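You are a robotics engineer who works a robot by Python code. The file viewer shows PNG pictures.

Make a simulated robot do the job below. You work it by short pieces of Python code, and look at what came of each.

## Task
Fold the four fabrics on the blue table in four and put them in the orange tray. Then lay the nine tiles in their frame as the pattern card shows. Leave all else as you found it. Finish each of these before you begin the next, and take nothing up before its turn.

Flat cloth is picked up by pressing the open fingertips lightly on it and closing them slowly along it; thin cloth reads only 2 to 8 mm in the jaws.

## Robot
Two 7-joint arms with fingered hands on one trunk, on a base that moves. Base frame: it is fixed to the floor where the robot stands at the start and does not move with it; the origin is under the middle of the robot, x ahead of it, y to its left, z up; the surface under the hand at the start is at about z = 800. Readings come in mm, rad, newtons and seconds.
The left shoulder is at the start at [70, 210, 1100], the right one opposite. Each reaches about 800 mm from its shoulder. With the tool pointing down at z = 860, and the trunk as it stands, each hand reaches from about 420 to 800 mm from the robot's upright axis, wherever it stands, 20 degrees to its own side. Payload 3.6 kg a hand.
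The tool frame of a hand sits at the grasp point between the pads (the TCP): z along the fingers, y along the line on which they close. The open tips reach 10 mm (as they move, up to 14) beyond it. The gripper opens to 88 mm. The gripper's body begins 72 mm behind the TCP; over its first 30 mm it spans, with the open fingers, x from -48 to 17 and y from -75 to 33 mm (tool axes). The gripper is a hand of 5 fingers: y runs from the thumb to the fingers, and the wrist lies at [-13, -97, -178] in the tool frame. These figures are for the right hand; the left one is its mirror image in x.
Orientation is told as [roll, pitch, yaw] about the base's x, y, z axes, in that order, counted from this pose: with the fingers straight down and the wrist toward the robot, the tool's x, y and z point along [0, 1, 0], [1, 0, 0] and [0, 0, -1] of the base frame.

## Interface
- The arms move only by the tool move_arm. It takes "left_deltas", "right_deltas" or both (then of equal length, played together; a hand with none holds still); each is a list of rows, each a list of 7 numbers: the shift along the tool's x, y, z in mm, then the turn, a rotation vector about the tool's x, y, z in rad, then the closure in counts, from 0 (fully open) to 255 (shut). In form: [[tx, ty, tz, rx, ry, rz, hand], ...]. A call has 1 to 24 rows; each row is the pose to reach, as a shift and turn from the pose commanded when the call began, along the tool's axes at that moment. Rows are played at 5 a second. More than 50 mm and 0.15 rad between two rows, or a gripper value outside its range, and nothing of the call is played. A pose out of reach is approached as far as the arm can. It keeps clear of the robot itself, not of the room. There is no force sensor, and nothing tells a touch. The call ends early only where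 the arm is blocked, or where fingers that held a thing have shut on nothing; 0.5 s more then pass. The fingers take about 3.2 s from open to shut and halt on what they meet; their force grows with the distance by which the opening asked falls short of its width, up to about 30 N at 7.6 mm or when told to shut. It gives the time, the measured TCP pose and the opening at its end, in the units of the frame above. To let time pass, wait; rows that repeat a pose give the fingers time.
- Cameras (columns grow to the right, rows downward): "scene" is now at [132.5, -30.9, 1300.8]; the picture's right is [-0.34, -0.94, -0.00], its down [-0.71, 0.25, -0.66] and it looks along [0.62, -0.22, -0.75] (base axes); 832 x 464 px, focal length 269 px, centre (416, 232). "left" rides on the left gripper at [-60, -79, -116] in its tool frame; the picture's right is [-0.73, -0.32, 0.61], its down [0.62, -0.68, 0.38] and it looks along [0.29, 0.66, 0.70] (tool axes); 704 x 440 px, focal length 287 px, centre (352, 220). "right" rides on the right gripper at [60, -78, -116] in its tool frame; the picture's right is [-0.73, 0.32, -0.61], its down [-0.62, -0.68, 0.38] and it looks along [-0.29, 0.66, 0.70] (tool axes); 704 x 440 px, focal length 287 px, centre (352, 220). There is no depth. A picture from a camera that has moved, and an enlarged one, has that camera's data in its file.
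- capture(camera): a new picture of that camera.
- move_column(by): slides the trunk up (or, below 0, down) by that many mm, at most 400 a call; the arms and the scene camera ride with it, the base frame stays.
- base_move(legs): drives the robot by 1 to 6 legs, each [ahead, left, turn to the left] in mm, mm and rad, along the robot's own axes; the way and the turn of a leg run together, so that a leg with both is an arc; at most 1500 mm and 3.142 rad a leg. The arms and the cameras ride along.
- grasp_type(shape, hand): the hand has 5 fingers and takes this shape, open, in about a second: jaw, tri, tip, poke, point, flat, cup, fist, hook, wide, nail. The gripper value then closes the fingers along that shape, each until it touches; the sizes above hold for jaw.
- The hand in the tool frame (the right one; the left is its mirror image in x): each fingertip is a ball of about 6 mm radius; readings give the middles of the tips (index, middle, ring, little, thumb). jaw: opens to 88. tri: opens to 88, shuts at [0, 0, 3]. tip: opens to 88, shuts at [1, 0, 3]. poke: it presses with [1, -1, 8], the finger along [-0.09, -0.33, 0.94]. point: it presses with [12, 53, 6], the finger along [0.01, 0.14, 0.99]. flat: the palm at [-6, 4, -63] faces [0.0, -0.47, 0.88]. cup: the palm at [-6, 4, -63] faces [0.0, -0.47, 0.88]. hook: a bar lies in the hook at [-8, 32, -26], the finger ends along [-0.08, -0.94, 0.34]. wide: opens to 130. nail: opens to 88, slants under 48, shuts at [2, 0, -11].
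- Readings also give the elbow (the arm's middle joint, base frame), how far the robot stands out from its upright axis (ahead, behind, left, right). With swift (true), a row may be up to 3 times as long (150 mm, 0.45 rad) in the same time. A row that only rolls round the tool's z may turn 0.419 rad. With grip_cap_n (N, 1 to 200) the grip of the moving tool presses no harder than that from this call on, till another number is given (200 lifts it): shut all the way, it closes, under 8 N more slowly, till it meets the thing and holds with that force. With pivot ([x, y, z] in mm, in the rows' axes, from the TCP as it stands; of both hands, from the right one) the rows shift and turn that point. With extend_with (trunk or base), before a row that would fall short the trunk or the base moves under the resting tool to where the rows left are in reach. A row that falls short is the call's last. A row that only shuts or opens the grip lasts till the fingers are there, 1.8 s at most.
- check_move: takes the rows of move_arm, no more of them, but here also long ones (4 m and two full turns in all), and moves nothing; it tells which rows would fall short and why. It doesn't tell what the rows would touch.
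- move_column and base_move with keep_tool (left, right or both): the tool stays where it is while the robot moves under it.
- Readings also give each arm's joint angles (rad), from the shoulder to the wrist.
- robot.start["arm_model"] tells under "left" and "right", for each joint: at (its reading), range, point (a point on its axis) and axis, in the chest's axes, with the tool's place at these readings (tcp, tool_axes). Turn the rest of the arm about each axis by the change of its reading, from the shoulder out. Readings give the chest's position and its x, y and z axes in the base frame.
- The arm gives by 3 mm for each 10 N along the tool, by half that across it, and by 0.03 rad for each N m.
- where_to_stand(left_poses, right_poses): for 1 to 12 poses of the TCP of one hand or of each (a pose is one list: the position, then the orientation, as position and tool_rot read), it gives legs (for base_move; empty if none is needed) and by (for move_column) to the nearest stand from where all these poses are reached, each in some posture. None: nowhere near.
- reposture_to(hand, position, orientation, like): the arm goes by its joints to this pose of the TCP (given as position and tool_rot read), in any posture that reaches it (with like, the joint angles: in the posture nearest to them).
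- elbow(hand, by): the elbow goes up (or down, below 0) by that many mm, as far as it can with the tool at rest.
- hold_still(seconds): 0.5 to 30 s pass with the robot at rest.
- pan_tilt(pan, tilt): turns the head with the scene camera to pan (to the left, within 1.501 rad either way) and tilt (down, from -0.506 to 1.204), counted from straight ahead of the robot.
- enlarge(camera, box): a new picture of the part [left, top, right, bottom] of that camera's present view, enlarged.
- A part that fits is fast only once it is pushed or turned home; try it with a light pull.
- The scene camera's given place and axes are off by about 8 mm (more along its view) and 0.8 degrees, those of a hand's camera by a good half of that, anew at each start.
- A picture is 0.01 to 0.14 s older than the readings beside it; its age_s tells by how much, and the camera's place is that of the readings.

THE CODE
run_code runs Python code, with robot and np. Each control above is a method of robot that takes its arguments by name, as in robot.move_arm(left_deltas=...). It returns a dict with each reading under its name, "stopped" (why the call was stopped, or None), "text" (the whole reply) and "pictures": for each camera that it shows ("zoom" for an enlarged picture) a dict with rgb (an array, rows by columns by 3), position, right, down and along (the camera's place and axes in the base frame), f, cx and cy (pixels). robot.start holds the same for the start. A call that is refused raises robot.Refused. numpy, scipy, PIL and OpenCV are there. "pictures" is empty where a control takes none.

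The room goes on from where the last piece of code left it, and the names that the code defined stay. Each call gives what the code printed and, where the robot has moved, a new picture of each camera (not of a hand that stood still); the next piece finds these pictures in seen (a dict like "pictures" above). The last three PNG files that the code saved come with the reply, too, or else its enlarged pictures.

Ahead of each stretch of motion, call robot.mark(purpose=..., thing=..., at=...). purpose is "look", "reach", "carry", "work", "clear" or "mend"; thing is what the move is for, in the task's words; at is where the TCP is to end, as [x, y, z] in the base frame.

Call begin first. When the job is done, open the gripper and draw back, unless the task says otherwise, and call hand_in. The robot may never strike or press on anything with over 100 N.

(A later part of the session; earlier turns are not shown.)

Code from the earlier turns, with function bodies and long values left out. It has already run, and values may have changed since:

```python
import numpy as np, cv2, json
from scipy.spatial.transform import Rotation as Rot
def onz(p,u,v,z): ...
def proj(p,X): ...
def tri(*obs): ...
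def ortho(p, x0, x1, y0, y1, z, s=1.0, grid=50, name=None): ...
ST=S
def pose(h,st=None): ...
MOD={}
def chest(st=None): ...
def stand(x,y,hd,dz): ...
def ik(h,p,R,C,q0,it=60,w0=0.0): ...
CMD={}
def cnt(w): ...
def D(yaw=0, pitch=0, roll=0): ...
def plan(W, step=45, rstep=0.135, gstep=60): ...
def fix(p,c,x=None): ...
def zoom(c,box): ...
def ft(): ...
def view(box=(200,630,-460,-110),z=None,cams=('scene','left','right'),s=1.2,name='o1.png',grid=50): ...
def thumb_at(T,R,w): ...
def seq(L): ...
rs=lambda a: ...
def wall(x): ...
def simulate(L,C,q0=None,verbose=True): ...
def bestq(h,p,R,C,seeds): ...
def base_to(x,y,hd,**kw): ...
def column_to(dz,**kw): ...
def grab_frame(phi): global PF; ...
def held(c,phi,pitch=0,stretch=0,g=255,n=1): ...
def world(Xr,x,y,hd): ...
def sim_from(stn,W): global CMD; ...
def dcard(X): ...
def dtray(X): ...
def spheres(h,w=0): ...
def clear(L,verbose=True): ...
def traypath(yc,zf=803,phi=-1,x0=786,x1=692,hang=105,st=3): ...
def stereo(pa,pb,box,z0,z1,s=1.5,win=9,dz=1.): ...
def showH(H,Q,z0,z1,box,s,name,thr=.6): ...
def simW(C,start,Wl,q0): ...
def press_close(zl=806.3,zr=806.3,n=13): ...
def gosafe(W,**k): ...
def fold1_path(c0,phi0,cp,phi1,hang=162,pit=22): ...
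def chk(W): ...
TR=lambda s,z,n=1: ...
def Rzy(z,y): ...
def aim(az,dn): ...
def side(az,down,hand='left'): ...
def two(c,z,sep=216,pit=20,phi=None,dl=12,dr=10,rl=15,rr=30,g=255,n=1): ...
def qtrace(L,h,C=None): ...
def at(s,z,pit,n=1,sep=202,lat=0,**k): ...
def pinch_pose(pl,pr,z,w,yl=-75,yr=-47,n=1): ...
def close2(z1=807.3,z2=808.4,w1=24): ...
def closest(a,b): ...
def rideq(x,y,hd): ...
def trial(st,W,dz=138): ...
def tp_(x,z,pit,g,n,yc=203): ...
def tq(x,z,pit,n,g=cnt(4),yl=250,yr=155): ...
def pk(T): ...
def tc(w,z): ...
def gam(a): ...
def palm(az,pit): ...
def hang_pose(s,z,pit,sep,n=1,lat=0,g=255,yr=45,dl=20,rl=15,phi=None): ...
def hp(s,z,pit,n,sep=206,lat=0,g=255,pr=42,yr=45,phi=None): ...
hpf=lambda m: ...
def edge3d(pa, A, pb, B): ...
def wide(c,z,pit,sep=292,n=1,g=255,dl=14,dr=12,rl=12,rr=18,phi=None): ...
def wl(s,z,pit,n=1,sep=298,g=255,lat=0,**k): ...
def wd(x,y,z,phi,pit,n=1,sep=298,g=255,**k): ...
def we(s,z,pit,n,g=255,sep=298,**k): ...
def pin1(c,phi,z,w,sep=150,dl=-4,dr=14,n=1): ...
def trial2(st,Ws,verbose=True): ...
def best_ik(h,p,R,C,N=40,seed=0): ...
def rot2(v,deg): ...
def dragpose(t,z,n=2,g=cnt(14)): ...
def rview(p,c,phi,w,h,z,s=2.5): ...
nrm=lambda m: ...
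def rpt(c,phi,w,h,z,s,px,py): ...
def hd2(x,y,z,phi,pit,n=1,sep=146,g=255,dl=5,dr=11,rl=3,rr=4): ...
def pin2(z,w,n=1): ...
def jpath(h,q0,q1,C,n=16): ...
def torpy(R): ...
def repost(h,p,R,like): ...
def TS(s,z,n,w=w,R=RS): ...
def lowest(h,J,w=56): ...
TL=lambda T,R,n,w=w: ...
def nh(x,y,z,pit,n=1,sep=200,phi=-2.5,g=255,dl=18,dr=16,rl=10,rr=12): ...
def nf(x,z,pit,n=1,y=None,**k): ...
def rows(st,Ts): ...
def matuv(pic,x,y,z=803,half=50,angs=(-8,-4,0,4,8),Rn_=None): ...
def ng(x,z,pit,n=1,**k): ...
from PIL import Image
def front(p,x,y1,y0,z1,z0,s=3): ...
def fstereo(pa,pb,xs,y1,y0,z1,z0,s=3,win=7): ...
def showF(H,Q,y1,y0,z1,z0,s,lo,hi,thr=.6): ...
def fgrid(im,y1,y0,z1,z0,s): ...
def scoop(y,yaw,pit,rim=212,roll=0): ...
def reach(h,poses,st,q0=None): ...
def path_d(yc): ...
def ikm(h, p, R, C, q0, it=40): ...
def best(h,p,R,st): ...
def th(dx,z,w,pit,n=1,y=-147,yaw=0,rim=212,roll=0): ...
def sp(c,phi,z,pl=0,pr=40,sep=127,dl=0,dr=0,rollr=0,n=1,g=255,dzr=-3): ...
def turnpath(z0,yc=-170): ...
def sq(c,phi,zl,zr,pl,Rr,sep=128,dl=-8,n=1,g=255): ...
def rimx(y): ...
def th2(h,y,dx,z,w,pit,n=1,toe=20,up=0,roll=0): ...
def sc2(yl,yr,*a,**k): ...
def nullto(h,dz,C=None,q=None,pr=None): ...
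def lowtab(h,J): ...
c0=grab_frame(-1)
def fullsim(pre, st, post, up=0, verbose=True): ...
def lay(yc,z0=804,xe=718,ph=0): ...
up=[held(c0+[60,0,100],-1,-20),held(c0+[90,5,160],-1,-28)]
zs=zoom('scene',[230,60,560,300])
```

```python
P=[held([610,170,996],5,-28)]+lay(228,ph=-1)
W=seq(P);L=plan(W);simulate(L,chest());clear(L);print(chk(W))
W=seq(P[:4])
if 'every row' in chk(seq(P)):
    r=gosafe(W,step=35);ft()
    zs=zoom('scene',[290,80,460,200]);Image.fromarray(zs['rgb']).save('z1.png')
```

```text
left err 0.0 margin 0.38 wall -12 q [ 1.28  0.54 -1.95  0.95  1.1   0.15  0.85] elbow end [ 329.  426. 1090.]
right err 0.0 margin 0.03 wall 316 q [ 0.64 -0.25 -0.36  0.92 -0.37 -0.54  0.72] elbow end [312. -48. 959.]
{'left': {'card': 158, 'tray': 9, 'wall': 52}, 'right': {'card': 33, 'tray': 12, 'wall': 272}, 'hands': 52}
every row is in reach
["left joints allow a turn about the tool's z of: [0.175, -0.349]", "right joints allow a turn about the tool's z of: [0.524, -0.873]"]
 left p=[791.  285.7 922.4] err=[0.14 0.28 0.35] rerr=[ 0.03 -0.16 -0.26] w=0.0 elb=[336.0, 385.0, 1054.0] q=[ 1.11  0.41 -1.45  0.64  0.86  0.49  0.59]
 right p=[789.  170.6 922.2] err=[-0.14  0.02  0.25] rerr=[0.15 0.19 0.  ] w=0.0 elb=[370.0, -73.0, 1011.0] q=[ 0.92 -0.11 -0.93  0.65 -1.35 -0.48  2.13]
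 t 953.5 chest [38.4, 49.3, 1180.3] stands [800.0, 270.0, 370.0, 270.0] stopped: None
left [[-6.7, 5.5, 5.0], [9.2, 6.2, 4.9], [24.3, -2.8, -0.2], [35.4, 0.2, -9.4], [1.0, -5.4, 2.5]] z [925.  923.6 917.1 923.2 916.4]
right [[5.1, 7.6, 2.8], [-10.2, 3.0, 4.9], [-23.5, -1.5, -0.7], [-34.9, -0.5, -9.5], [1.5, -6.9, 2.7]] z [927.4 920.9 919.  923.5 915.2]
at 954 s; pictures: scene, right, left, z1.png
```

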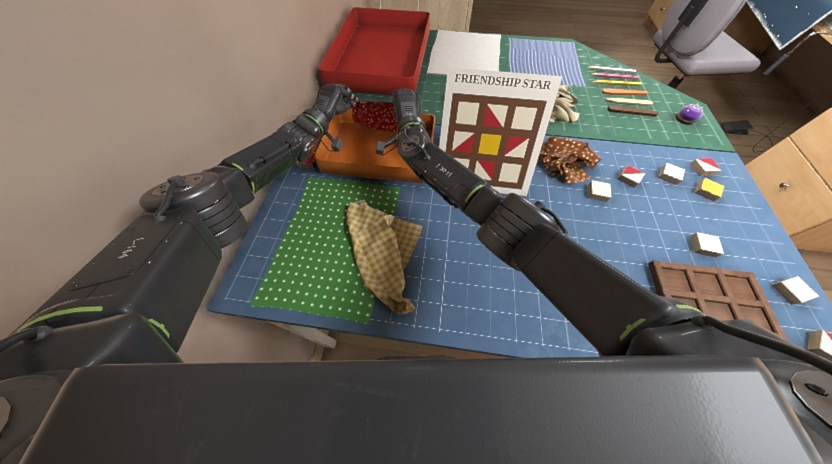

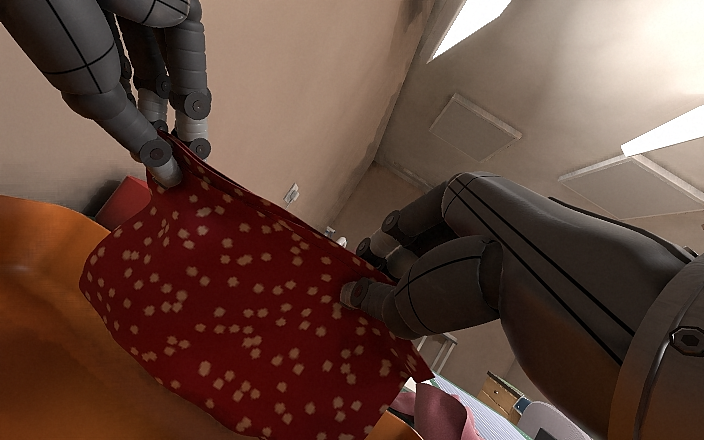

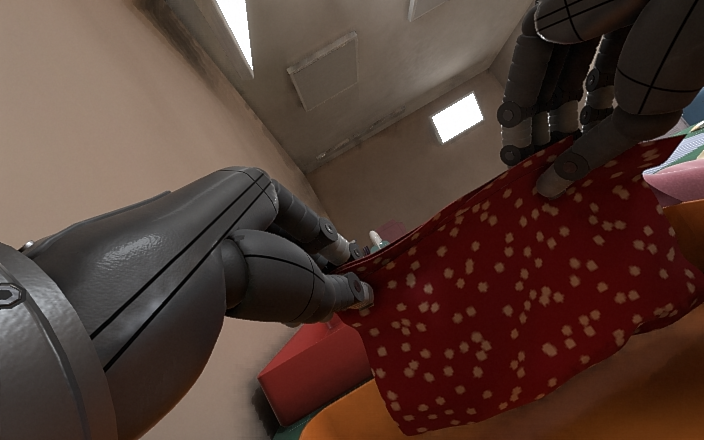

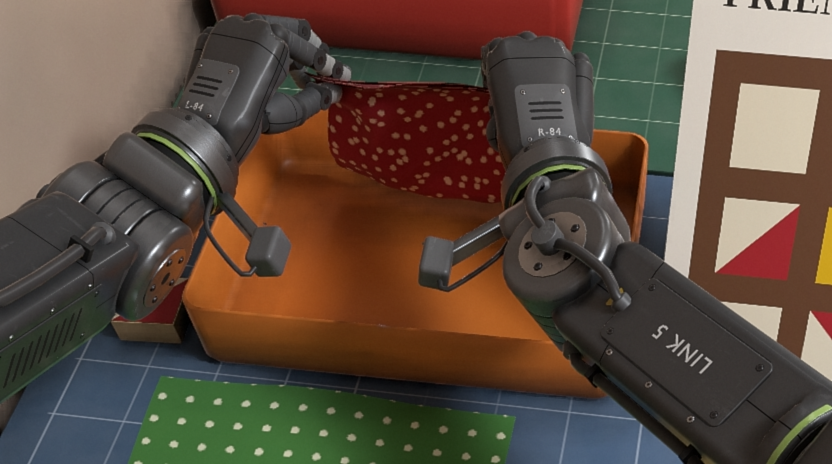

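```python
pL=fix(robot.capture(camera='left')['pictures']['left'],'left');pR=fix(robot.capture(camera='right')['pictures']['right'],'right')
print(tri((pL,405,435),(pR,80,288)))
W=seq(P[4:]);L=plan(W)
for d in (0,-30,-45,-60):
    q0={'left':nullto('left',d)[0] if d else np.array(ST['left_joint angles']),'right':nullto('right',d*.5)[0] if d else np.array(ST['right_joint angles'])};print(d,q0['left'].round(2),q0['right'].round(2));simulate(L,chest(),q0)
```

```text
(array([817.03, 304.03, 832.32]), [0.6, 0.6])
0 [ 1.11  0.4  -1.45  0.64  0.86  0.49  0.59] [ 0.92 -0.11 -0.92  0.65 -1.35 -0.48  2.13]
left err 0.0 margin 0.67 wall -9 q [ 1.24  0.56 -1.85  0.97  0.96  0.1   0.91] elbow end [ 326.  432. 1082.]
right err 0.0 margin 0.30 wall 316 q [ 0.77 -0.04 -0.86  0.95 -0.24 -0.63  1.17] elbow end [349. -96. 974.]
-30 [ 0.95  0.32 -0.85  0.62 -0.01  0.42  0.96] [ 0.8  -0.29 -0.25  0.63 -2.19 -0.26  2.29]
left err 0.0 margin 0.67 wall -9 q [ 1.17  0.57 -1.69  0.97  0.15  0.07  1.6 ] elbow end [ 319.  434. 1068.]
right err 0.0 margin 0.03 wall 316 q [ 0.63 -0.24 -0.38  0.95 -0.36 -0.55  0.72] elbow end [313. -50. 957.]
-45 [ 0.88  0.23 -0.47  0.62 -0.62  0.46  1.23] [ 0.8  -0.29 -0.25  0.63 -2.19 -0.26  2.29]
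left err 0.0 margin 0.67 wall -8 q [ 1.12  0.58 -1.57  0.97 -0.57  0.08  2.24] elbow end [ 314.  434. 1059.]
right err 0.0 margin 0.03 wall 316 q [ 0.63 -0.24 -0.38  0.95 -0.36 -0.55  0.72] elbow end [313. -50. 957.]
-60 [ 0.85  0.08  0.05  0.62 -1.3   0.59  1.42] [ 0.8  -0.29 -0.25  0.63 -2.19 -0.26  2.29]
left err 0.0 margin 0.29 wall 43 q [ 0.69  0.33 -0.45  0.97 -1.96  0.54  2.71] elbow end [281. 375. 968.]
right err 0.0 margin 0.03 wall 316 q [ 0.63 -0.24 -0.38  0.95 -0.36 -0.55  0.72] elbow end [313. -50. 957.]
at 954 s; pictures: none, as the robot has not moved
```

```python
def lay2(yl,rl,yc=222,z0=804,xe=718,i0=3):
    P=lay(yc,z0,xe,ph=-1)[i0:];out=[]
    for i,p in enumerate(P):
        f=(i+1)/len(P);a=p['left'];rv=Rot.from_matrix(a[1].T@D(yl,Rot_pitch(a[1]),rl)).as_rotvec()
        out.append({'left':(a[0],a[1]@Rot.from_rotvec(rv*min(1,f*1.5)).as_matrix(),*a[2:]),'right':p['right']})
    return out
def Rot_pitch(R): return np.degrees(np.arctan2(R[0,2],-R[2,2]))
for yl,rl in [(-10,-15),(0,-15),(-10,-5),(0,-8),(-20,-5),(-20,5),(10,-15)]:
    L=plan(seq(lay2(yl,rl)));c=clear(L,False)
    for d in (0,-40):
        q0={'left':nullto('left',d)[0] if d else np.array(ST['left_joint angles'])}
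        o=simulate(L,chest(),q0,verbose=False)['left'];print(yl,rl,d,round(o['err']),round(o['wall']),o['q'].round(1),c['hands'],c['left']['tray'])
```

```text
-10 -15 0 0 -6 [ 1.3  0.5 -1.9  1.   1.   0.1  0.9] 50 16
-10 -15 -40 0 -6 [ 1.2  0.6 -1.8  1.  -0.2  0.   2. ] 50 16
0 -15 0 0 18 [ 0.7  0.4 -0.6  1.1  0.7 -0.5  0.2] 29 15
0 -15 -40 0 -10 [ 1.2  0.6 -1.7  1.1  0.2 -0.2  1.6] 29 15
-10 -5 0 0 14 [ 0.8  0.4 -0.8  1.1  0.7 -0.5  0.2] 28 17
-10 -5 -40 0 -8 [ 1.3  0.5 -1.9  1.1  0.1 -0.2  1.6] 28 17
0 -8 0 0 24 [ 0.6  0.2 -0.3  1.2  0.4 -0.7  0.1] 14 16
0 -8 -40 0 -5 [ 1.1  0.6 -1.6  1.2  0.2 -0.4  1.4] 14 16
-20 -5 0 0 -3 [ 1.4  0.5 -2.   1.   0.9  0.1  0.9] 50 20
-20 -5 -40 0 -5 [ 1.3  0.5 -1.9  1.  -0.3  0.   2. ] 50 20
-20 5 0 0 10 [ 0.8  0.5 -1.   1.1  0.7 -0.4  0.1] 31 18
-20 5 -40 0 -7 [ 1.3  0.5 -2.   1.1  0.  -0.2  1.6] 31 18
10 -15 0 0 26 [ 0.5 -0.  -0.   1.2  0.2 -0.7  0. ] 9 13
10 -15 -40 0 2 [ 0.9  0.5 -1.3  1.2  0.2 -0.5  1.4] 9 13
at 954 s; pictures: none, as the robot has not moved
```

```python
for yc in (212,205):
  for yl,rl in [(-10,-5),(-5,-8),(0,-12)]:
    P=lay2(yl,rl,yc,i0=2);L=plan(seq(P));c=clear(L,False)
    o=simulate(L,chest(),verbose=False);print(yc,yl,rl,round(o['left']['err']),round(o['right']['err']),round(o['left']['wall']),o['left']['q'].round(1),c)
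```

```text
212 -10 -5 0 0 26 [ 0.7  0.3 -0.6  1.1  0.6 -0.6  0. ] {'left': {'card': 183, 'tray': 18, 'wall': 64}, 'right': {'card': 20, 'tray': 12, 'wall': 280}, 'hands': 28}
212 -5 -8 0 0 31 [ 0.6  0.2 -0.4  1.1  0.5 -0.6 -0. ] {'left': {'card': 179, 'tray': 17, 'wall': 65}, 'right': {'card': 20, 'tray': 12, 'wall': 280}, 'hands': 24}
212 0 -12 0 0 33 [ 0.6  0.2 -0.2  1.1  0.5 -0.6 -0. ] {'left': {'card': 177, 'tray': 15, 'wall': 66}, 'right': {'card': 20, 'tray': 12, 'wall': 280}, 'hands': 23}
205 -10 -5 0 0 30 [ 0.7  0.3 -0.5  1.1  0.6 -0.6  0. ] {'left': {'card': 176, 'tray': 18, 'wall': 67}, 'right': {'card': 15, 'tray': 13, 'wall': 283}, 'hands': 28}
205 -5 -8 0 0 34 [ 0.6  0.2 -0.3  1.1  0.5 -0.6 -0. ] {'left': {'card': 172, 'tray': 17, 'wall': 69}, 'right': {'card': 15, 'tray': 13, 'wall': 283}, 'hands': 24}
205 0 -12 0 0 36 [ 0.6  0.1 -0.2  1.1  0.4 -0.7 -0. ] {'left': {'card': 170, 'tray': 16, 'wall': 69}, 'right': {'card': 15, 'tray': 13, 'wall': 283}, 'hands': 23}
at 954 s; pictures: none, as the robot has not moved
```

```python
def lay(yc,z0=804,xe=716,ph=0):
    return [held([700,yc-10,z0+195],ph+3,-26),held([775,yc,z0+160],ph,-19),held([790,yc,z0+116],ph,-19,n=2),held([789,yc,z0+92],ph,-20,n=2),held([767,yc,z0+79],ph,-28,n=2),held([742,yc,z0+60],ph,-37,n=2),held([724,yc,z0+39],ph,-45,n=2),held([xe,yc,z0+23],ph,-49,n=2)]
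P=lay2(-5,-8,212,xe=716,i0=2);W=seq(P);L=plan(W);c=clear(L);o=simulate(L,chest());t=chk(W);print(t)
if o['left']['wall']>20 and 'every row' in t and min(c['right']['card'],c['right']['tray'],c['left']['tray'])>6:
    r=gosafe(W);ft()
    zs=zoom('scene',[290,80,460,200]);Image.fromarray(zs['rgb']).save('z1.png')
```

```text
{'left': {'card': 179, 'tray': 15, 'wall': 64}, 'right': {'card': 13, 'tray': 12, 'wall': 280}, 'hands': 24}
left err 0.0 margin 0.59 wall 39 q [ 0.59  0.19 -0.3   1.15  0.51 -0.63 -0.07] elbow end [270. 336. 944.]
right err 0.0 margin 0.31 wall 324 q [ 0.75  0.02 -0.87  1.03 -0.23 -0.64  1.18] elbow end [ 347. -114.  967.]
every row is in reach
["left joints allow a turn about the tool's z of: [1.047, -1.92]", "right joints allow a turn about the tool's z of: [1.047, -1.396]"]
 left p=[716.5 269.1 827.3] err=[-0.4  -0.32  0.18] rerr=[ 0.06 -0.14 -0.13] w=0.0 elb=[268.0, 343.0, 947.0] q=[ 0.6   0.23 -0.35  1.16  0.53 -0.62 -0.02]
 right p=[715.1 154.2 827.1] err=[ 0.   -0.38  0.22] rerr=[-0.15 -0.11  0.24] w=0.0 elb=[363.0, -131.0, 986.0] q=[ 0.85  0.09 -1.1   1.03 -0.18 -0.68  1.39]
 t 957.3 chest [37.9, 48.7, 1180.1] stands [730.0, 270.0, 340.0, 290.0] stopped: None
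left [[-6.7, 5.5, 5.0], [8.6, 5.7, 5.7], [24.3, -2.8, -0.2], [35.4, 0.2, -9.4], [1.0, -5.4, 2.5]] z [825.8 823.3 823.2 831.3 822.8]
right [[5.1, 7.6, 2.8], [-10.2, 1.9, 3.9], [-23.5, -1.5, -0.7], [-34.9, -0.5, -9.5], [1.5, -6.9, 2.7]] z [829.2 822.2 821.6 827.  822.1]
at 957 s; pictures: scene, right, left, z1.png
```

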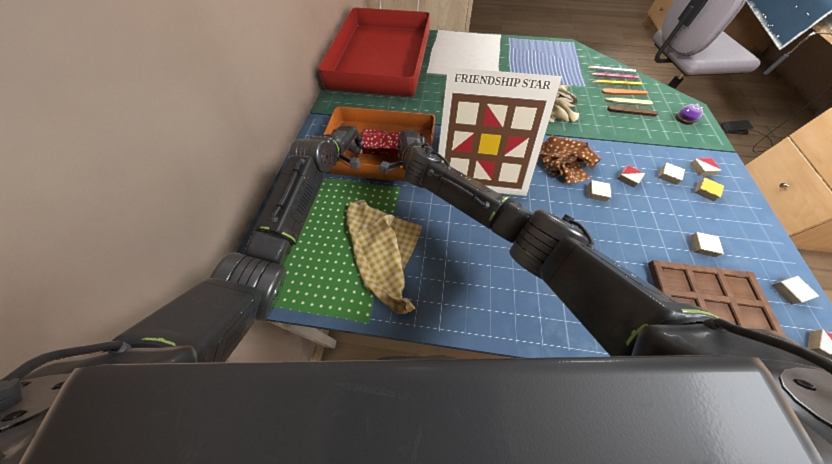

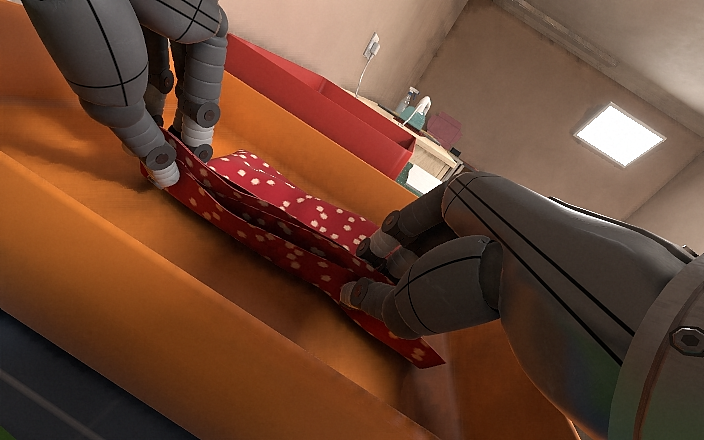

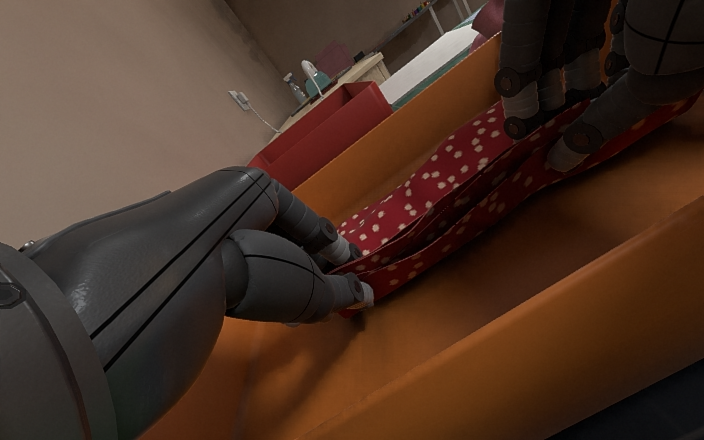

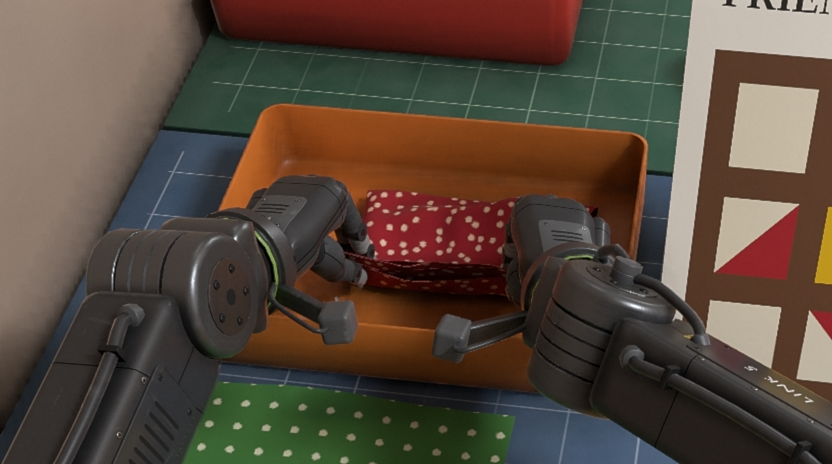

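```python
robot.mark(purpose='clear',thing='folded red fabric',at=[700,270,900])
def rel(d,w,n): return {h:(CMD[h][0]+np.array(d,float),CMD[h][1],cnt(w),n) for h in CMD}
W=seq([rel([-2,0,5],40,6),rel([-14,0,26],44,2),rel([-18,0,60],44,2)]);L=plan(W);c=clear(L);o=simulate(L,chest());t=chk(W);print(t)
if o['left']['wall']>20 and 'every row' in t and min(c['right']['card'],c['right']['tray'],c['left']['tray'])>3:
    r=gosafe(W);ft()
    zs=zoom('scene',[290,80,460,200]);Image.fromarray(zs['rgb']).save('z1.png')
```

```text
{'left': {'card': 180, 'tray': 8, 'wall': 107}, 'right': {'card': 26, 'tray': 10, 'wall': 290}, 'hands': 24}
left err 0.0 margin 0.59 wall 71 q [ 0.58  0.27 -0.32  1.4   0.46 -0.82  0.08] elbow end [261. 356. 944.]
right err 0.0 margin 0.49 wall 334 q [ 0.88  0.18 -1.1   1.3  -0.06 -0.87  1.3 ] elbow end [ 373. -155.  995.]
every row is in reach
["left joints allow a turn about the tool's z of: [1.396, -1.396]", "right joints allow a turn about the tool's z of: [1.047, -1.92]"]
 left p=[698.5 269.  888.1] err=[-0.4  -0.42  0.98] rerr=[ 0.12 -0.03 -0.14] w=43.6 elb=[259.0, 356.0, 945.0] q=[ 0.57  0.27 -0.32  1.42  0.47 -0.83  0.09]
 right p=[697.2 153.8 887.8] err=[ 0.1  -0.78  0.92] rerr=[-0.04 -0.11  0.27] w=43.2 elb=[372.0, -157.0, 996.0] q=[ 0.89  0.18 -1.1   1.31 -0.06 -0.89  1.31]
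 t 961.7 chest [37.8, 48.6, 1180.2] stands [730.0, 270.0, 350.0, 310.0] stopped: None
left [[-4.9, 27.9, 2.9], [9.3, 27.8, 2.2], [23.0, 28.2, 0.2], [34.9, 30.3, -10.3], [0.9, -27.9, 2.4]] z [897.1 895.9 896.1 905.  874.8]
right [[5.1, 27.1, 3.1], [-8.7, 28.1, 3.6], [-23.2, 27.5, 0.5], [-35.1, 29.7, -9.6], [0.7, -29.1, 2.3]] z [898.  894.8 893.8 900.8 873.4]
at 962 s; pictures: scene, right, left, z1.png
```

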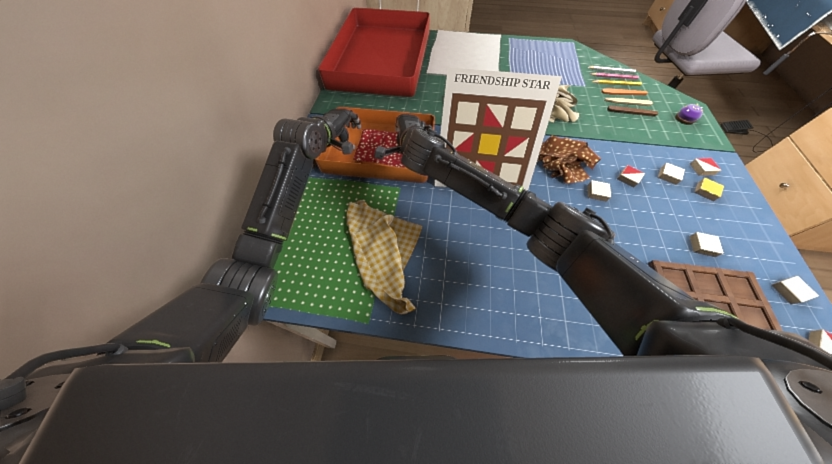

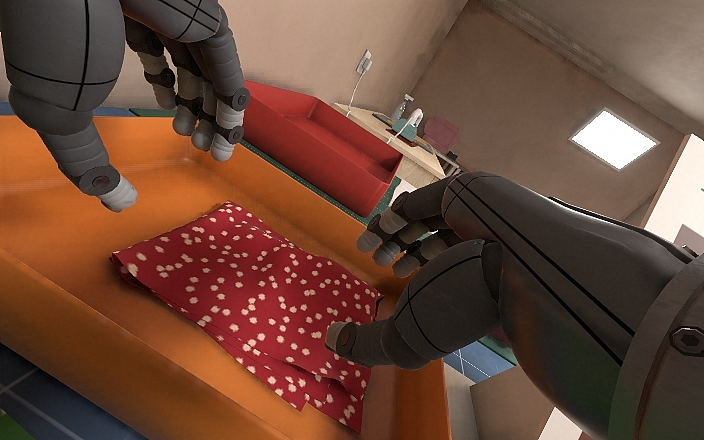

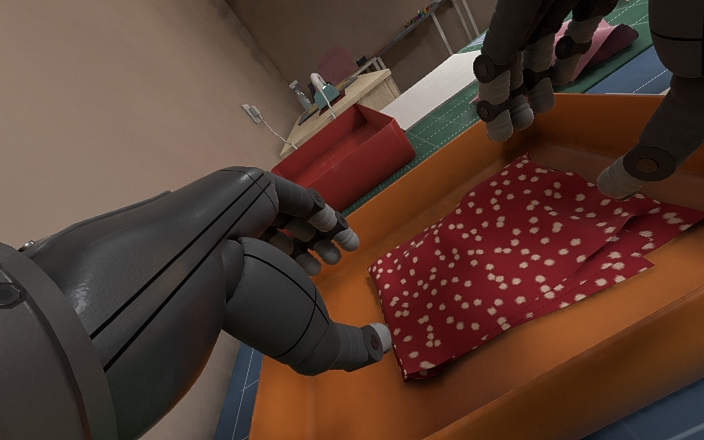

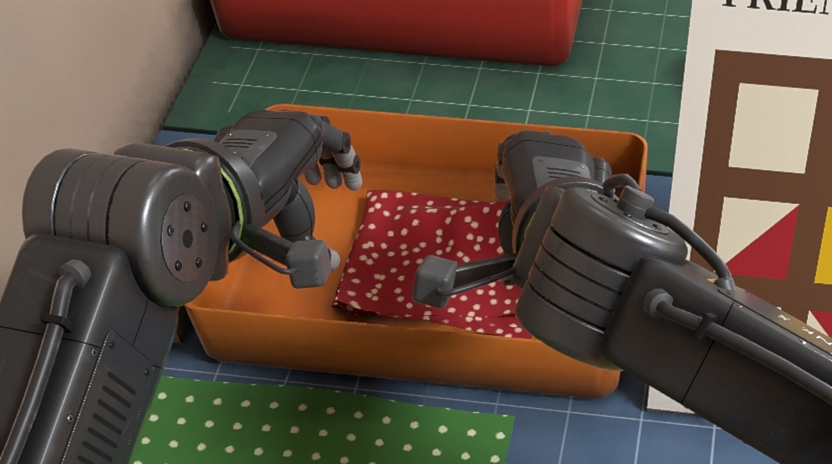

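```python
pL=fix(robot.capture(camera='left')['pictures']['left'],'left');pR=fix(robot.capture(camera='right')['pictures']['right'],'right')
box=(650,860,70,320)
Image.fromarray(np.hstack([gam(ortho(p,*box,809,2.6,grid=50)) for p in (pL,pR)])).save('o1.png')
```

```text
at 962 s; pictures: o1.png
```

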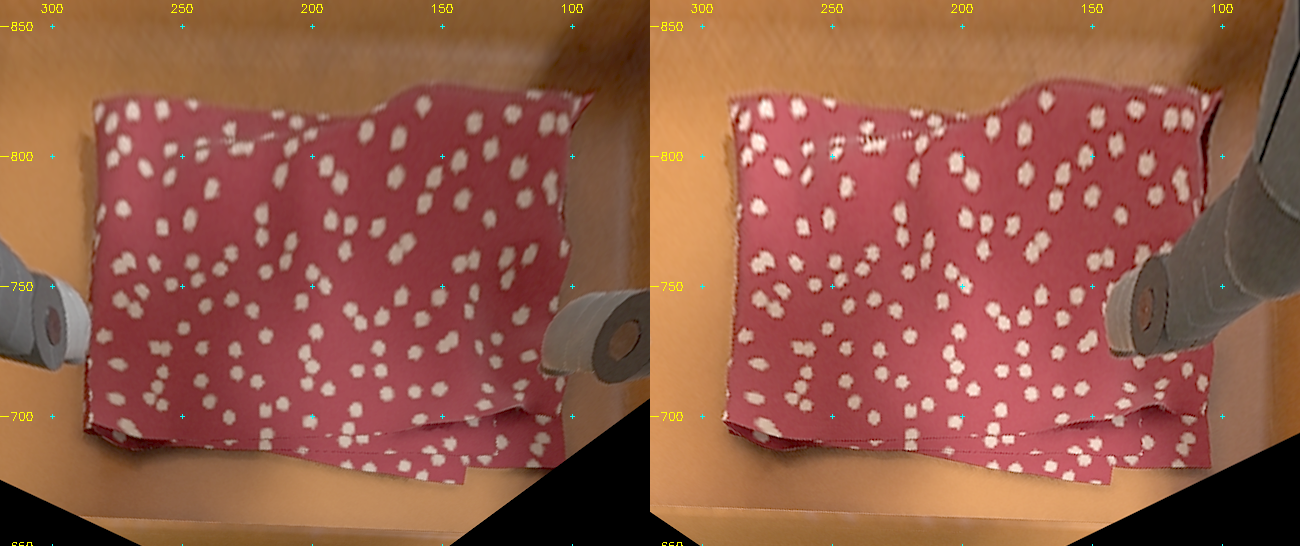

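```python
zy=zoom('scene',[310,190,460,325]);Image.fromarray(zy['rgb']).save('z1.png')
Image.fromarray(ortho(zy,250,600,30,320,805,2.6,grid=50)).save('o1.png')
zb=zoom('scene',[525,125,615,195]);Image.fromarray(zb['rgb']).save('z2.png')
YA=zy;BA=zb
```

```text
at 962 s; pictures: z1.png, o1.png, z2.png
```

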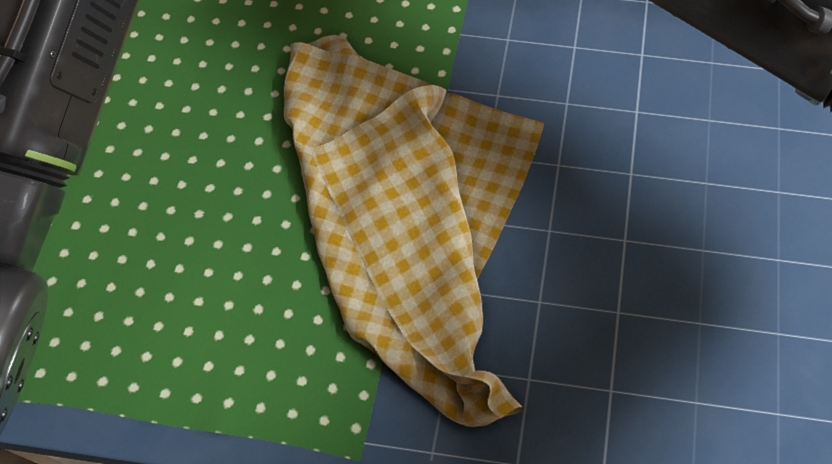

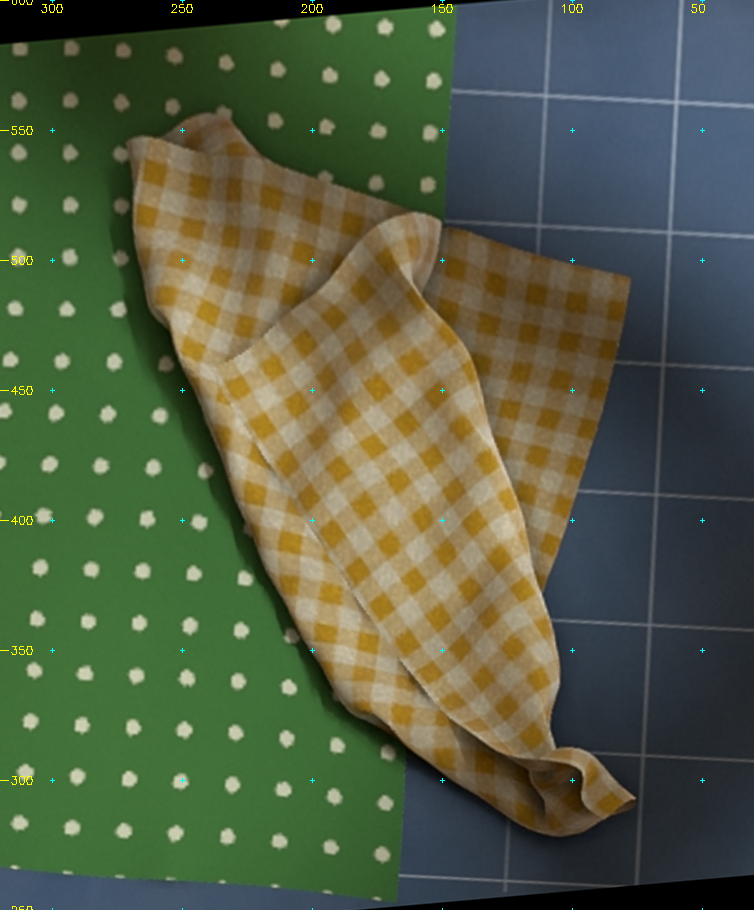

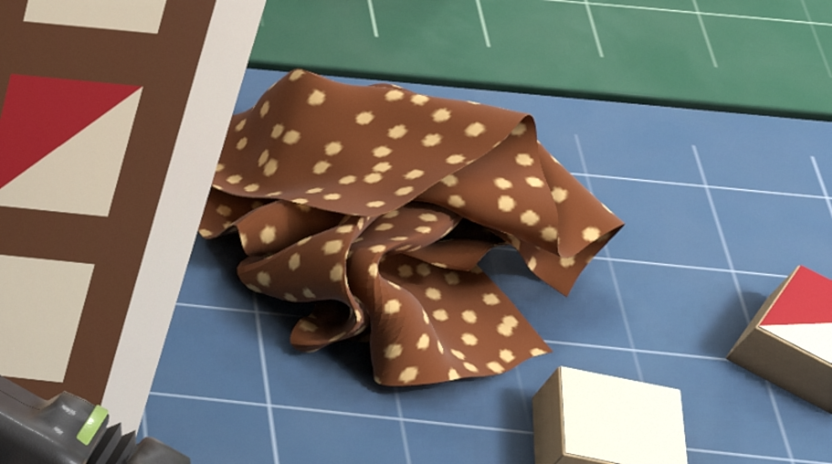

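```python
def bestw(h,p,R,st):
    C=stand(st[0],st[1],np.radians(st[2]),st[3]);m=MOD[h]['rng']
    q,e,pts=ik(h,p,R,C,[0.3,0.3,-0.4,1.4,0,-0.8,0],it=80)
    return round(e),round(float(np.minimum(q-m[:,0],m[:,1]-q).min()),2),round(min(wall(a[0])-a[1] for a in pts[[3,5]])-65),q.round(1).tolist()
pl_=np.array([452,203,825.]);pr_=np.array([305,92,815.])
for st in [(-200,40,-10,200),(-200,100,-15,200),(-220,140,-25,200),(-180,100,-20,240),(-240,100,-10,200),(-240,140,-15,240),(-200,140,-20,260)]:
    print(st,bestw('left',pl_,D(-46,5,-4),st),bestw('right',pr_,D(-25,10,4),st))
```

```text
(-200, 40, -10, 200) (0, 0.59, 105, [0.6, 0.5, -0.5, 0.8, 1.3, -0.8, -1.0]) (0, 0.03, 307, [0.3, -0.4, -0.9, 0.9, -0.8, -1.1, 1.5])
(-200, 100, -15, 200) (0, 0.64, 58, [0.5, 0.5, -0.5, 1.0, 1.2, -0.8, -0.7]) (0, 0.03, 307, [0.2, -0.4, -0.7, 1.1, -0.9, -1.0, 1.2])
(-220, 140, -25, 200) (0, 0.69, 35, [0.4, 0.6, -0.4, 1.0, 1.2, -0.7, -0.6]) (0, 0.03, 307, [0.4, -0.4, -1.0, 0.8, -0.6, -0.9, 1.3])
(-180, 100, -20, 240) (0, 0.77, 50, [0.4, 0.6, -0.5, 1.0, 1.3, -0.6, -0.8]) (0, 0.03, 307, [0.3, -0.4, -0.9, 0.8, -0.8, -0.9, 1.4])
(-240, 100, -10, 200) (8, 0.25, 125, [0.9, 0.2, -0.6, 0.3, 1.4, -0.7, -1.2]) (0, 0.03, 307, [0.3, -0.4, -0.6, 0.9, -0.9, -1.0, 1.2])
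(-240, 140, -15, 240) (28, 0.05, 131, [0.9, 0.2, -0.7, 0.1, 1.7, -0.7, -1.4]) (0, 0.03, 307, [0.4, -0.4, -0.6, 0.7, -0.9, -0.8, 1.4])
(-200, 140, -20, 260) (0, 0.68, 65, [0.6, 0.4, -0.5, 0.7, 1.4, -0.6, -0.9]) (0, 0.03, 307, [0.3, -0.4, -0.7, 0.7, -0.9, -0.8, 1.4])
at 962 s; pictures: none, as the robot has not moved
```

```python
for st in [(-190,150,-8,220),(-190,150,-15,220),(-190,120,-5,220),(-170,120,-8,220),(-190,100,0,220),(-160,100,-5,220)]:
    print(st,bestw('left',pl_,D(-42,5,-4),st),[best('right',pr_,D(yw,10,6),st)[0] for yw in (-40,-20,0)])
```

```text
(-190, 150, -8, 220) (0, 0.63, 56, [0.7, 0.2, -0.6, 0.8, 1.0, -0.7, -0.7]) [0.22, 0.4, 0.59]
(-190, 150, -15, 220) (0, 0.72, 38, [0.5, 0.4, -0.5, 1.0, 1.0, -0.7, -0.5]) [0.19, 0.39, 0.57]
(-190, 120, -5, 220) (0, 0.61, 78, [0.7, 0.2, -0.6, 0.7, 1.1, -0.7, -0.8]) [0.19, 0.36, 0.56]
(-170, 120, -8, 220) (0, 0.7, 51, [0.6, 0.3, -0.6, 0.9, 1.0, -0.7, -0.6]) [0.17, 0.36, 0.54]
(-190, 100, 0, 220) (0, 0.33, 113, [0.8, 0.1, -0.6, 0.4, 1.2, -0.7, -1.0]) [0.15, 0.35, 0.54]
(-160, 100, -5, 220) (0, 0.69, 60, [0.6, 0.3, -0.6, 0.9, 1.1, -0.7, -0.6]) [0.15, 0.34, 0.52]
at 962 s; pictures: none, as the robot has not moved
```

```python
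robot.mark(purpose='reach',thing='yellow fabric, two corners of a short edge',at=[452,203,825])
column_to(220)
base_to(-180,110,-6)
print(pose('left')[0],pose('right')[0])
zy=zoom('scene',[330,120,480,240]);Image.fromarray(zy['rgb']).save('z1.png')
```

```text
chest [38.7, 48.9, 1319.1] None
base [-172.8, 112.8, -0.107] stands [730.0, 270.0, 350.0, 310.0] None
[ 521.1  192.8 1026.6] [ 496.1   80.7 1026.7]
at 967 s; pictures: scene, right, left, z1.png
```

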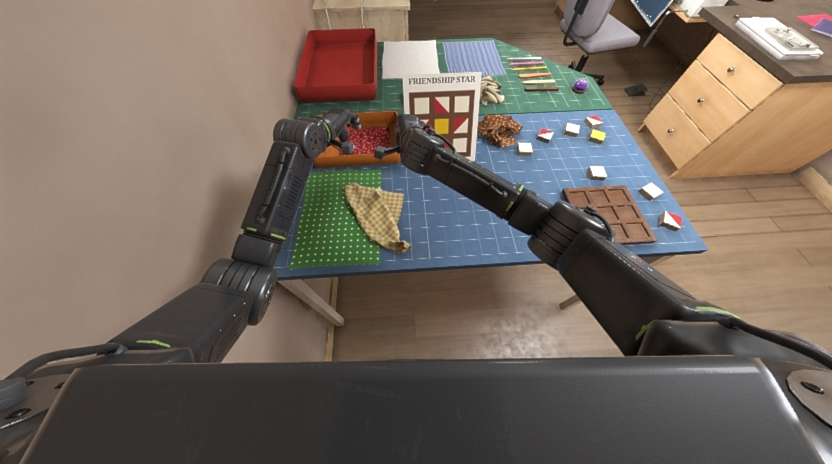

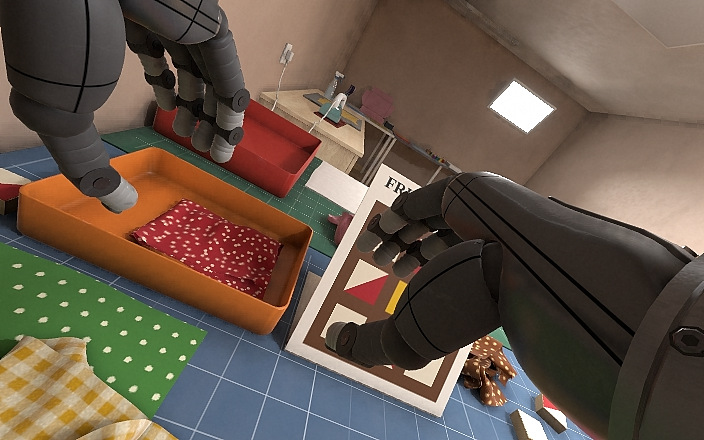

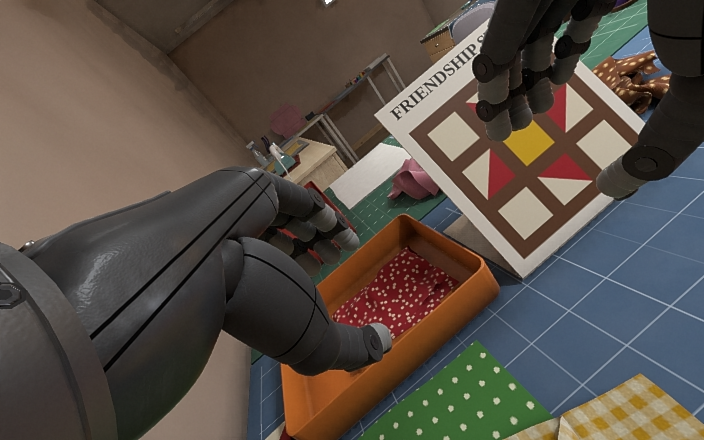

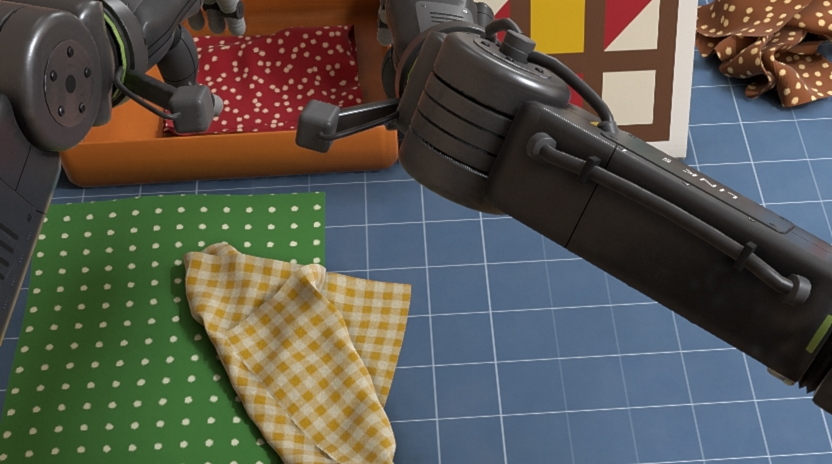

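```python
YB=zoom('scene',[330,170,450,265])
W={'left':[((448,204,890),D(-44,2,-4),cnt(50))],'right':[((300,92,885),D(-18,6,8),cnt(50))]}
L=plan(W);o=simulate(L,chest());c=clear(L);t=chk(W);print(t)
def ok(o,c,t,wall=15): return 'every row' in t and all(o[h]['wall']>wall and c[h]['wall']>10 and c[h]['card']>8 and c[h]['tray']>3 for h in o) and c.get('hands',99)>8
if ok(o,c,t):
    r=gosafe(W)
    pL=fix(robot.capture(camera='left')['pictures']['left'],'left');pR=fix(robot.capture(camera='right')['pictures']['right'],'right')
    box=(260,570,50,290);H,Q=stereo(YA,YB,box,798,850,s=2.6,win=9);showH(H,Q,798,845,box,2.6,'o2.png',thr=.7)
```

```text
left err 0.0 margin 0.46 wall 39 q [ 0.61  0.36 -0.54  1.12  0.93 -0.95 -0.48] elbow end [ 116.  389. 1093.]
right err 0.0 margin 0.03 wall 338 q [ 0.52  0.22 -1.22  1.64 -0.17 -1.38  1.5 ] elbow end [  31. -160. 1060.]
{'left': {'card': 209, 'tray': 137, 'wall': 139}, 'right': {'card': 211, 'tray': 201, 'wall': 312}, 'hands': 32}
every row is in reach
["left joints allow a turn about the tool's z of: [0.698, -1.745]", "right joints allow a turn about the tool's z of: [0.0, -1.745]"]
 left p=[447.2 204.2 890.7] err=[-0.8  0.2  0.7] rerr=[-0.12 -0.18  0.01] w=48.5 elb=[112.0, 388.0, 1094.0] q=[ 0.61  0.36 -0.53  1.13  0.93 -0.96 -0.48]
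 right p=[298.5  91.7 885.9] err=[-1.5 -0.3  0.9] rerr=[-0.33 -0.    0.17] w=49.4 elb=[25.0, -159.0, 1058.0] q=[ 0.51  0.21 -1.21  1.64 -0.18 -1.38  1.49]
 t 968.3 chest [-172.5, 112.6, 1319.7] stands [670.0, 270.0, 380.0, 310.0] stopped: None
at 968 s; pictures: scene, right, left, o2.png
```

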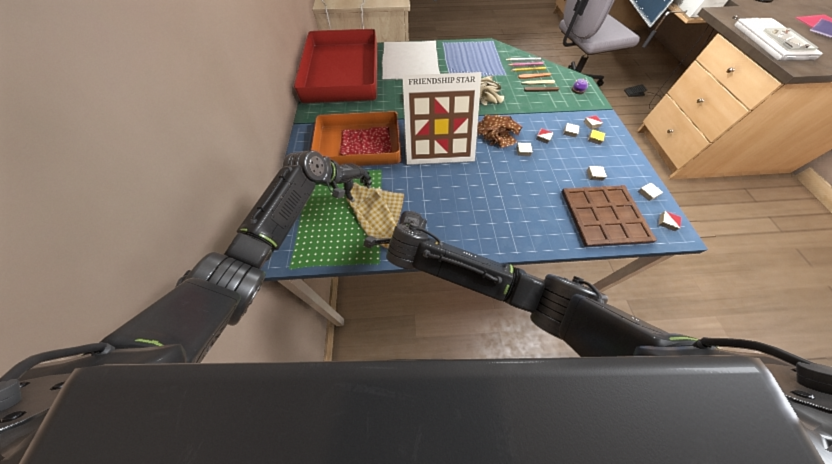

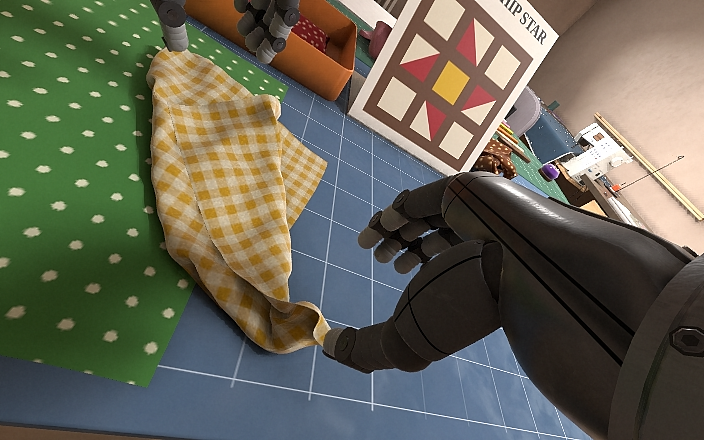

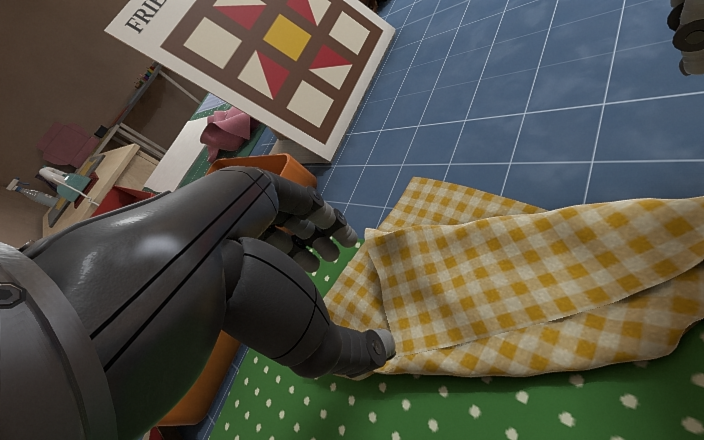

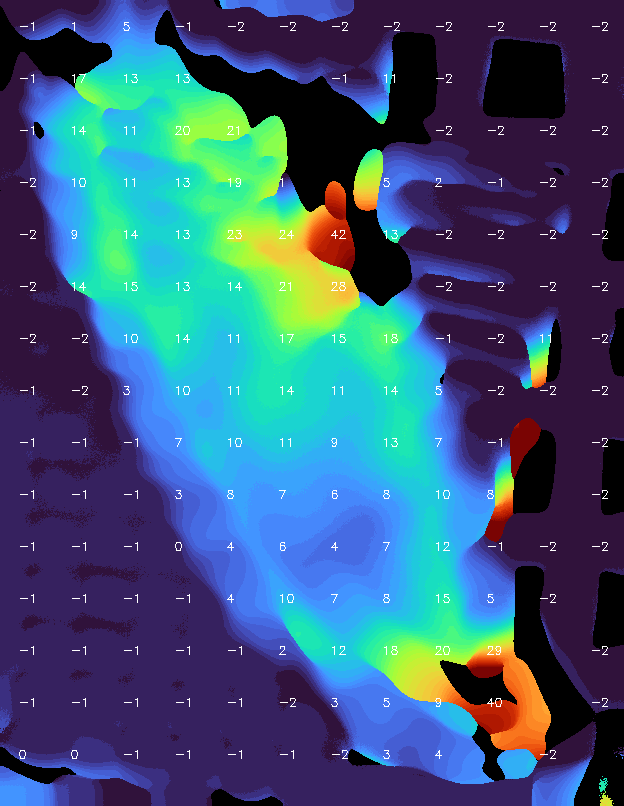

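```python
zr=zoom('right',[210,250,370,370]);Image.fromarray(zr['rgb']).save('z1.png')
zr2=zoom('right',[130,50,310,200]);Image.fromarray(zr2['rgb']).save('z2.png')
def crop(p,box,k=4):
    im=Image.fromarray(p['rgb']).crop(box);return np.array(im.resize((im.width*k,im.height*k),Image.BICUBIC))
uv=proj(YB,[292,85,815]);print(uv,proj(YA,[292,85,815]))
Image.fromarray(np.hstack([crop(YA,(410,330,550,445)),crop(YB,(int(uv[0])-90,int(uv[1])-70,int(uv[0])+50,int(uv[1])+45))])).save('z3.png')
```

```text
[503.2  375.42] [505.92 402.51]
at 968 s; pictures: z1.png, z2.png, z3.png
```

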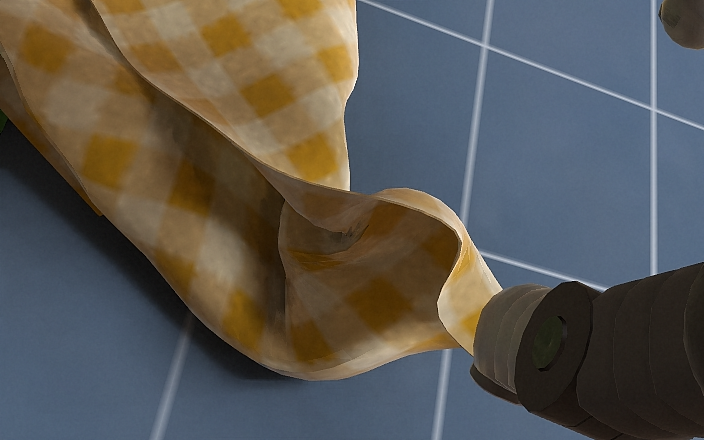

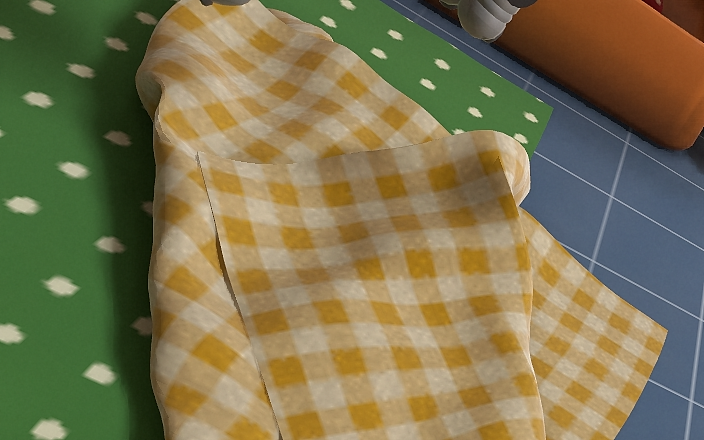

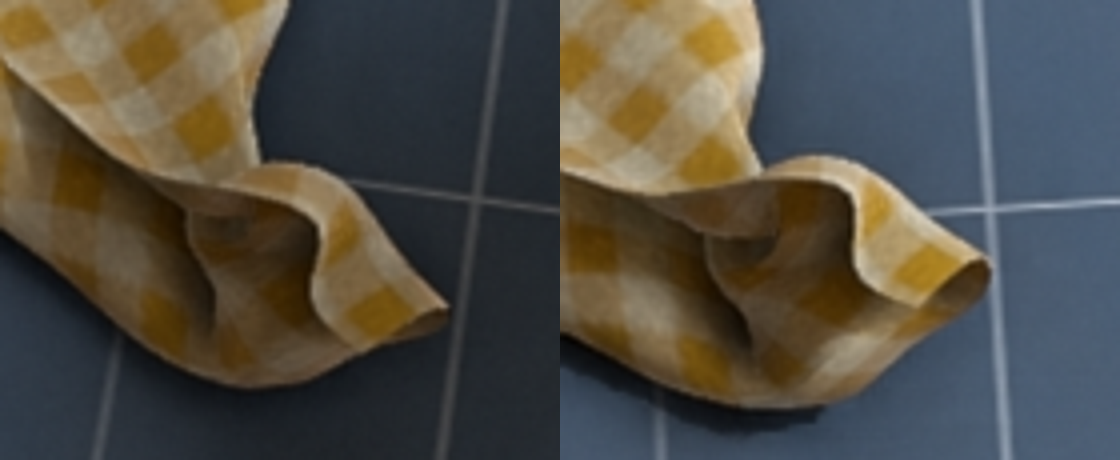

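```python
oa=np.array([410,330]);ob=np.array([int(uv[0])-90,int(uv[1])-70])
a=lambda u,v:(YA,*(oa+np.array([u,v])/4));b=lambda u,v:(YB,*(ob+np.array([u-560,v])/4))
print('corner',tri(a(390,343),b(920,307)))
print('curl',tri(a(447,310),b(990,265)))
print('arch kink',tri(a(318,225),b(855,198),(zr,458,235)))
print('mid',tri(a(313,295),b(858,270),(zr,438,305)))
print('edge',tri(a(240,190),b(775,178),(zr,375,197)))
print('edge2',tri(a(140,170),b(655,195),(zr,275,172)))
print('C',tri((zr2,197,153),(YA,314,150)))
print('floor',onz(zr,310,380,803),onz(zr,450,348,806))
box=(400,520,130,270);H,Q=stereo(zr2,YA,box,800,850,s=4,win=7);showH(H,Q,800,840,box,4,'o2.png',thr=.6)
Image.fromarray(ortho(YA,*box,817,4,grid=20)).save('o1.png')
```

```text
corner (array([282.24,  84.35, 825.63]), [1.5, 1.5])
curl (array([286.49,  75.09, 828.96]), [0.1, 0.1])
arch kink (array([294.95,  93.98, 839.65]), [0.7, 0.9, 1.5])
mid (array([285.69,  94.16, 834.29]), [0.1, 0.4, 0.5])
edge (array([301.95, 106.09, 832.16]), [1.7, 1.5, 1.4])
edge2 (array([305.27, 122.68, 825.05]), [1.4, 0.5, 1.2])
C (array([450.34, 234.11, 818.  ]), [2.0, 2.0])
floor [279.79 103.46 803.  ] [288.79  77.43 806.  ]
at 968 s; pictures: o2.png, o1.png
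```

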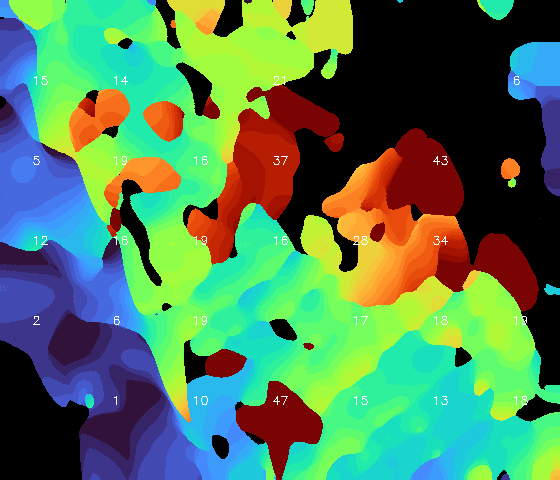

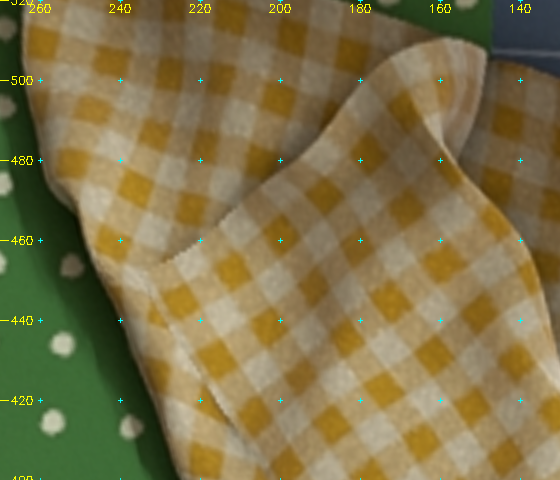

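```python
def tB(x,y,z,w,yaw,pit,roll=0,n=1,g=None):
    R=D(yaw,pit,roll);return (thumb_at([x,y,z],R,w),R,cnt(w) if g is None else g,n)
bx,by,bh=ST['robot x, y, heading']
for dz in (220,170,130):
    st=(bx,by,np.degrees(bh),dz)
    print(dz,bestw('left',np.array([448,194,813.]),D(-52,1,-4),st),[(yw,p,best('right',*tB(298,92,819,40,yw,p)[:2],st)[0]) for yw in(-10,5) for p in (45,55)])
```

```text
220 (0, 0.6, 86, [0.7, 0.2, -0.6, 0.6, 1.2, -0.8, -0.9]) [(-10, 45, 0.38), (-10, 55, 0.33), (5, 45, 0.46), (5, 55, 0.44)]
170 (0, 0.48, 58, [0.7, 0.3, -0.6, 0.9, 1.1, -0.9, -0.7]) [(-10, 45, 0.41), (-10, 55, 0.39), (5, 45, 0.57), (5, 55, 0.48)]
130 (0, 0.38, 47, [0.7, 0.3, -0.5, 1.1, 1.0, -1.0, -0.6]) [(-10, 45, 0.41), (-10, 55, 0.41), (5, 45, 0.58), (5, 55, 0.5)]
at 968 s; pictures: none, as the robot has not moved
```

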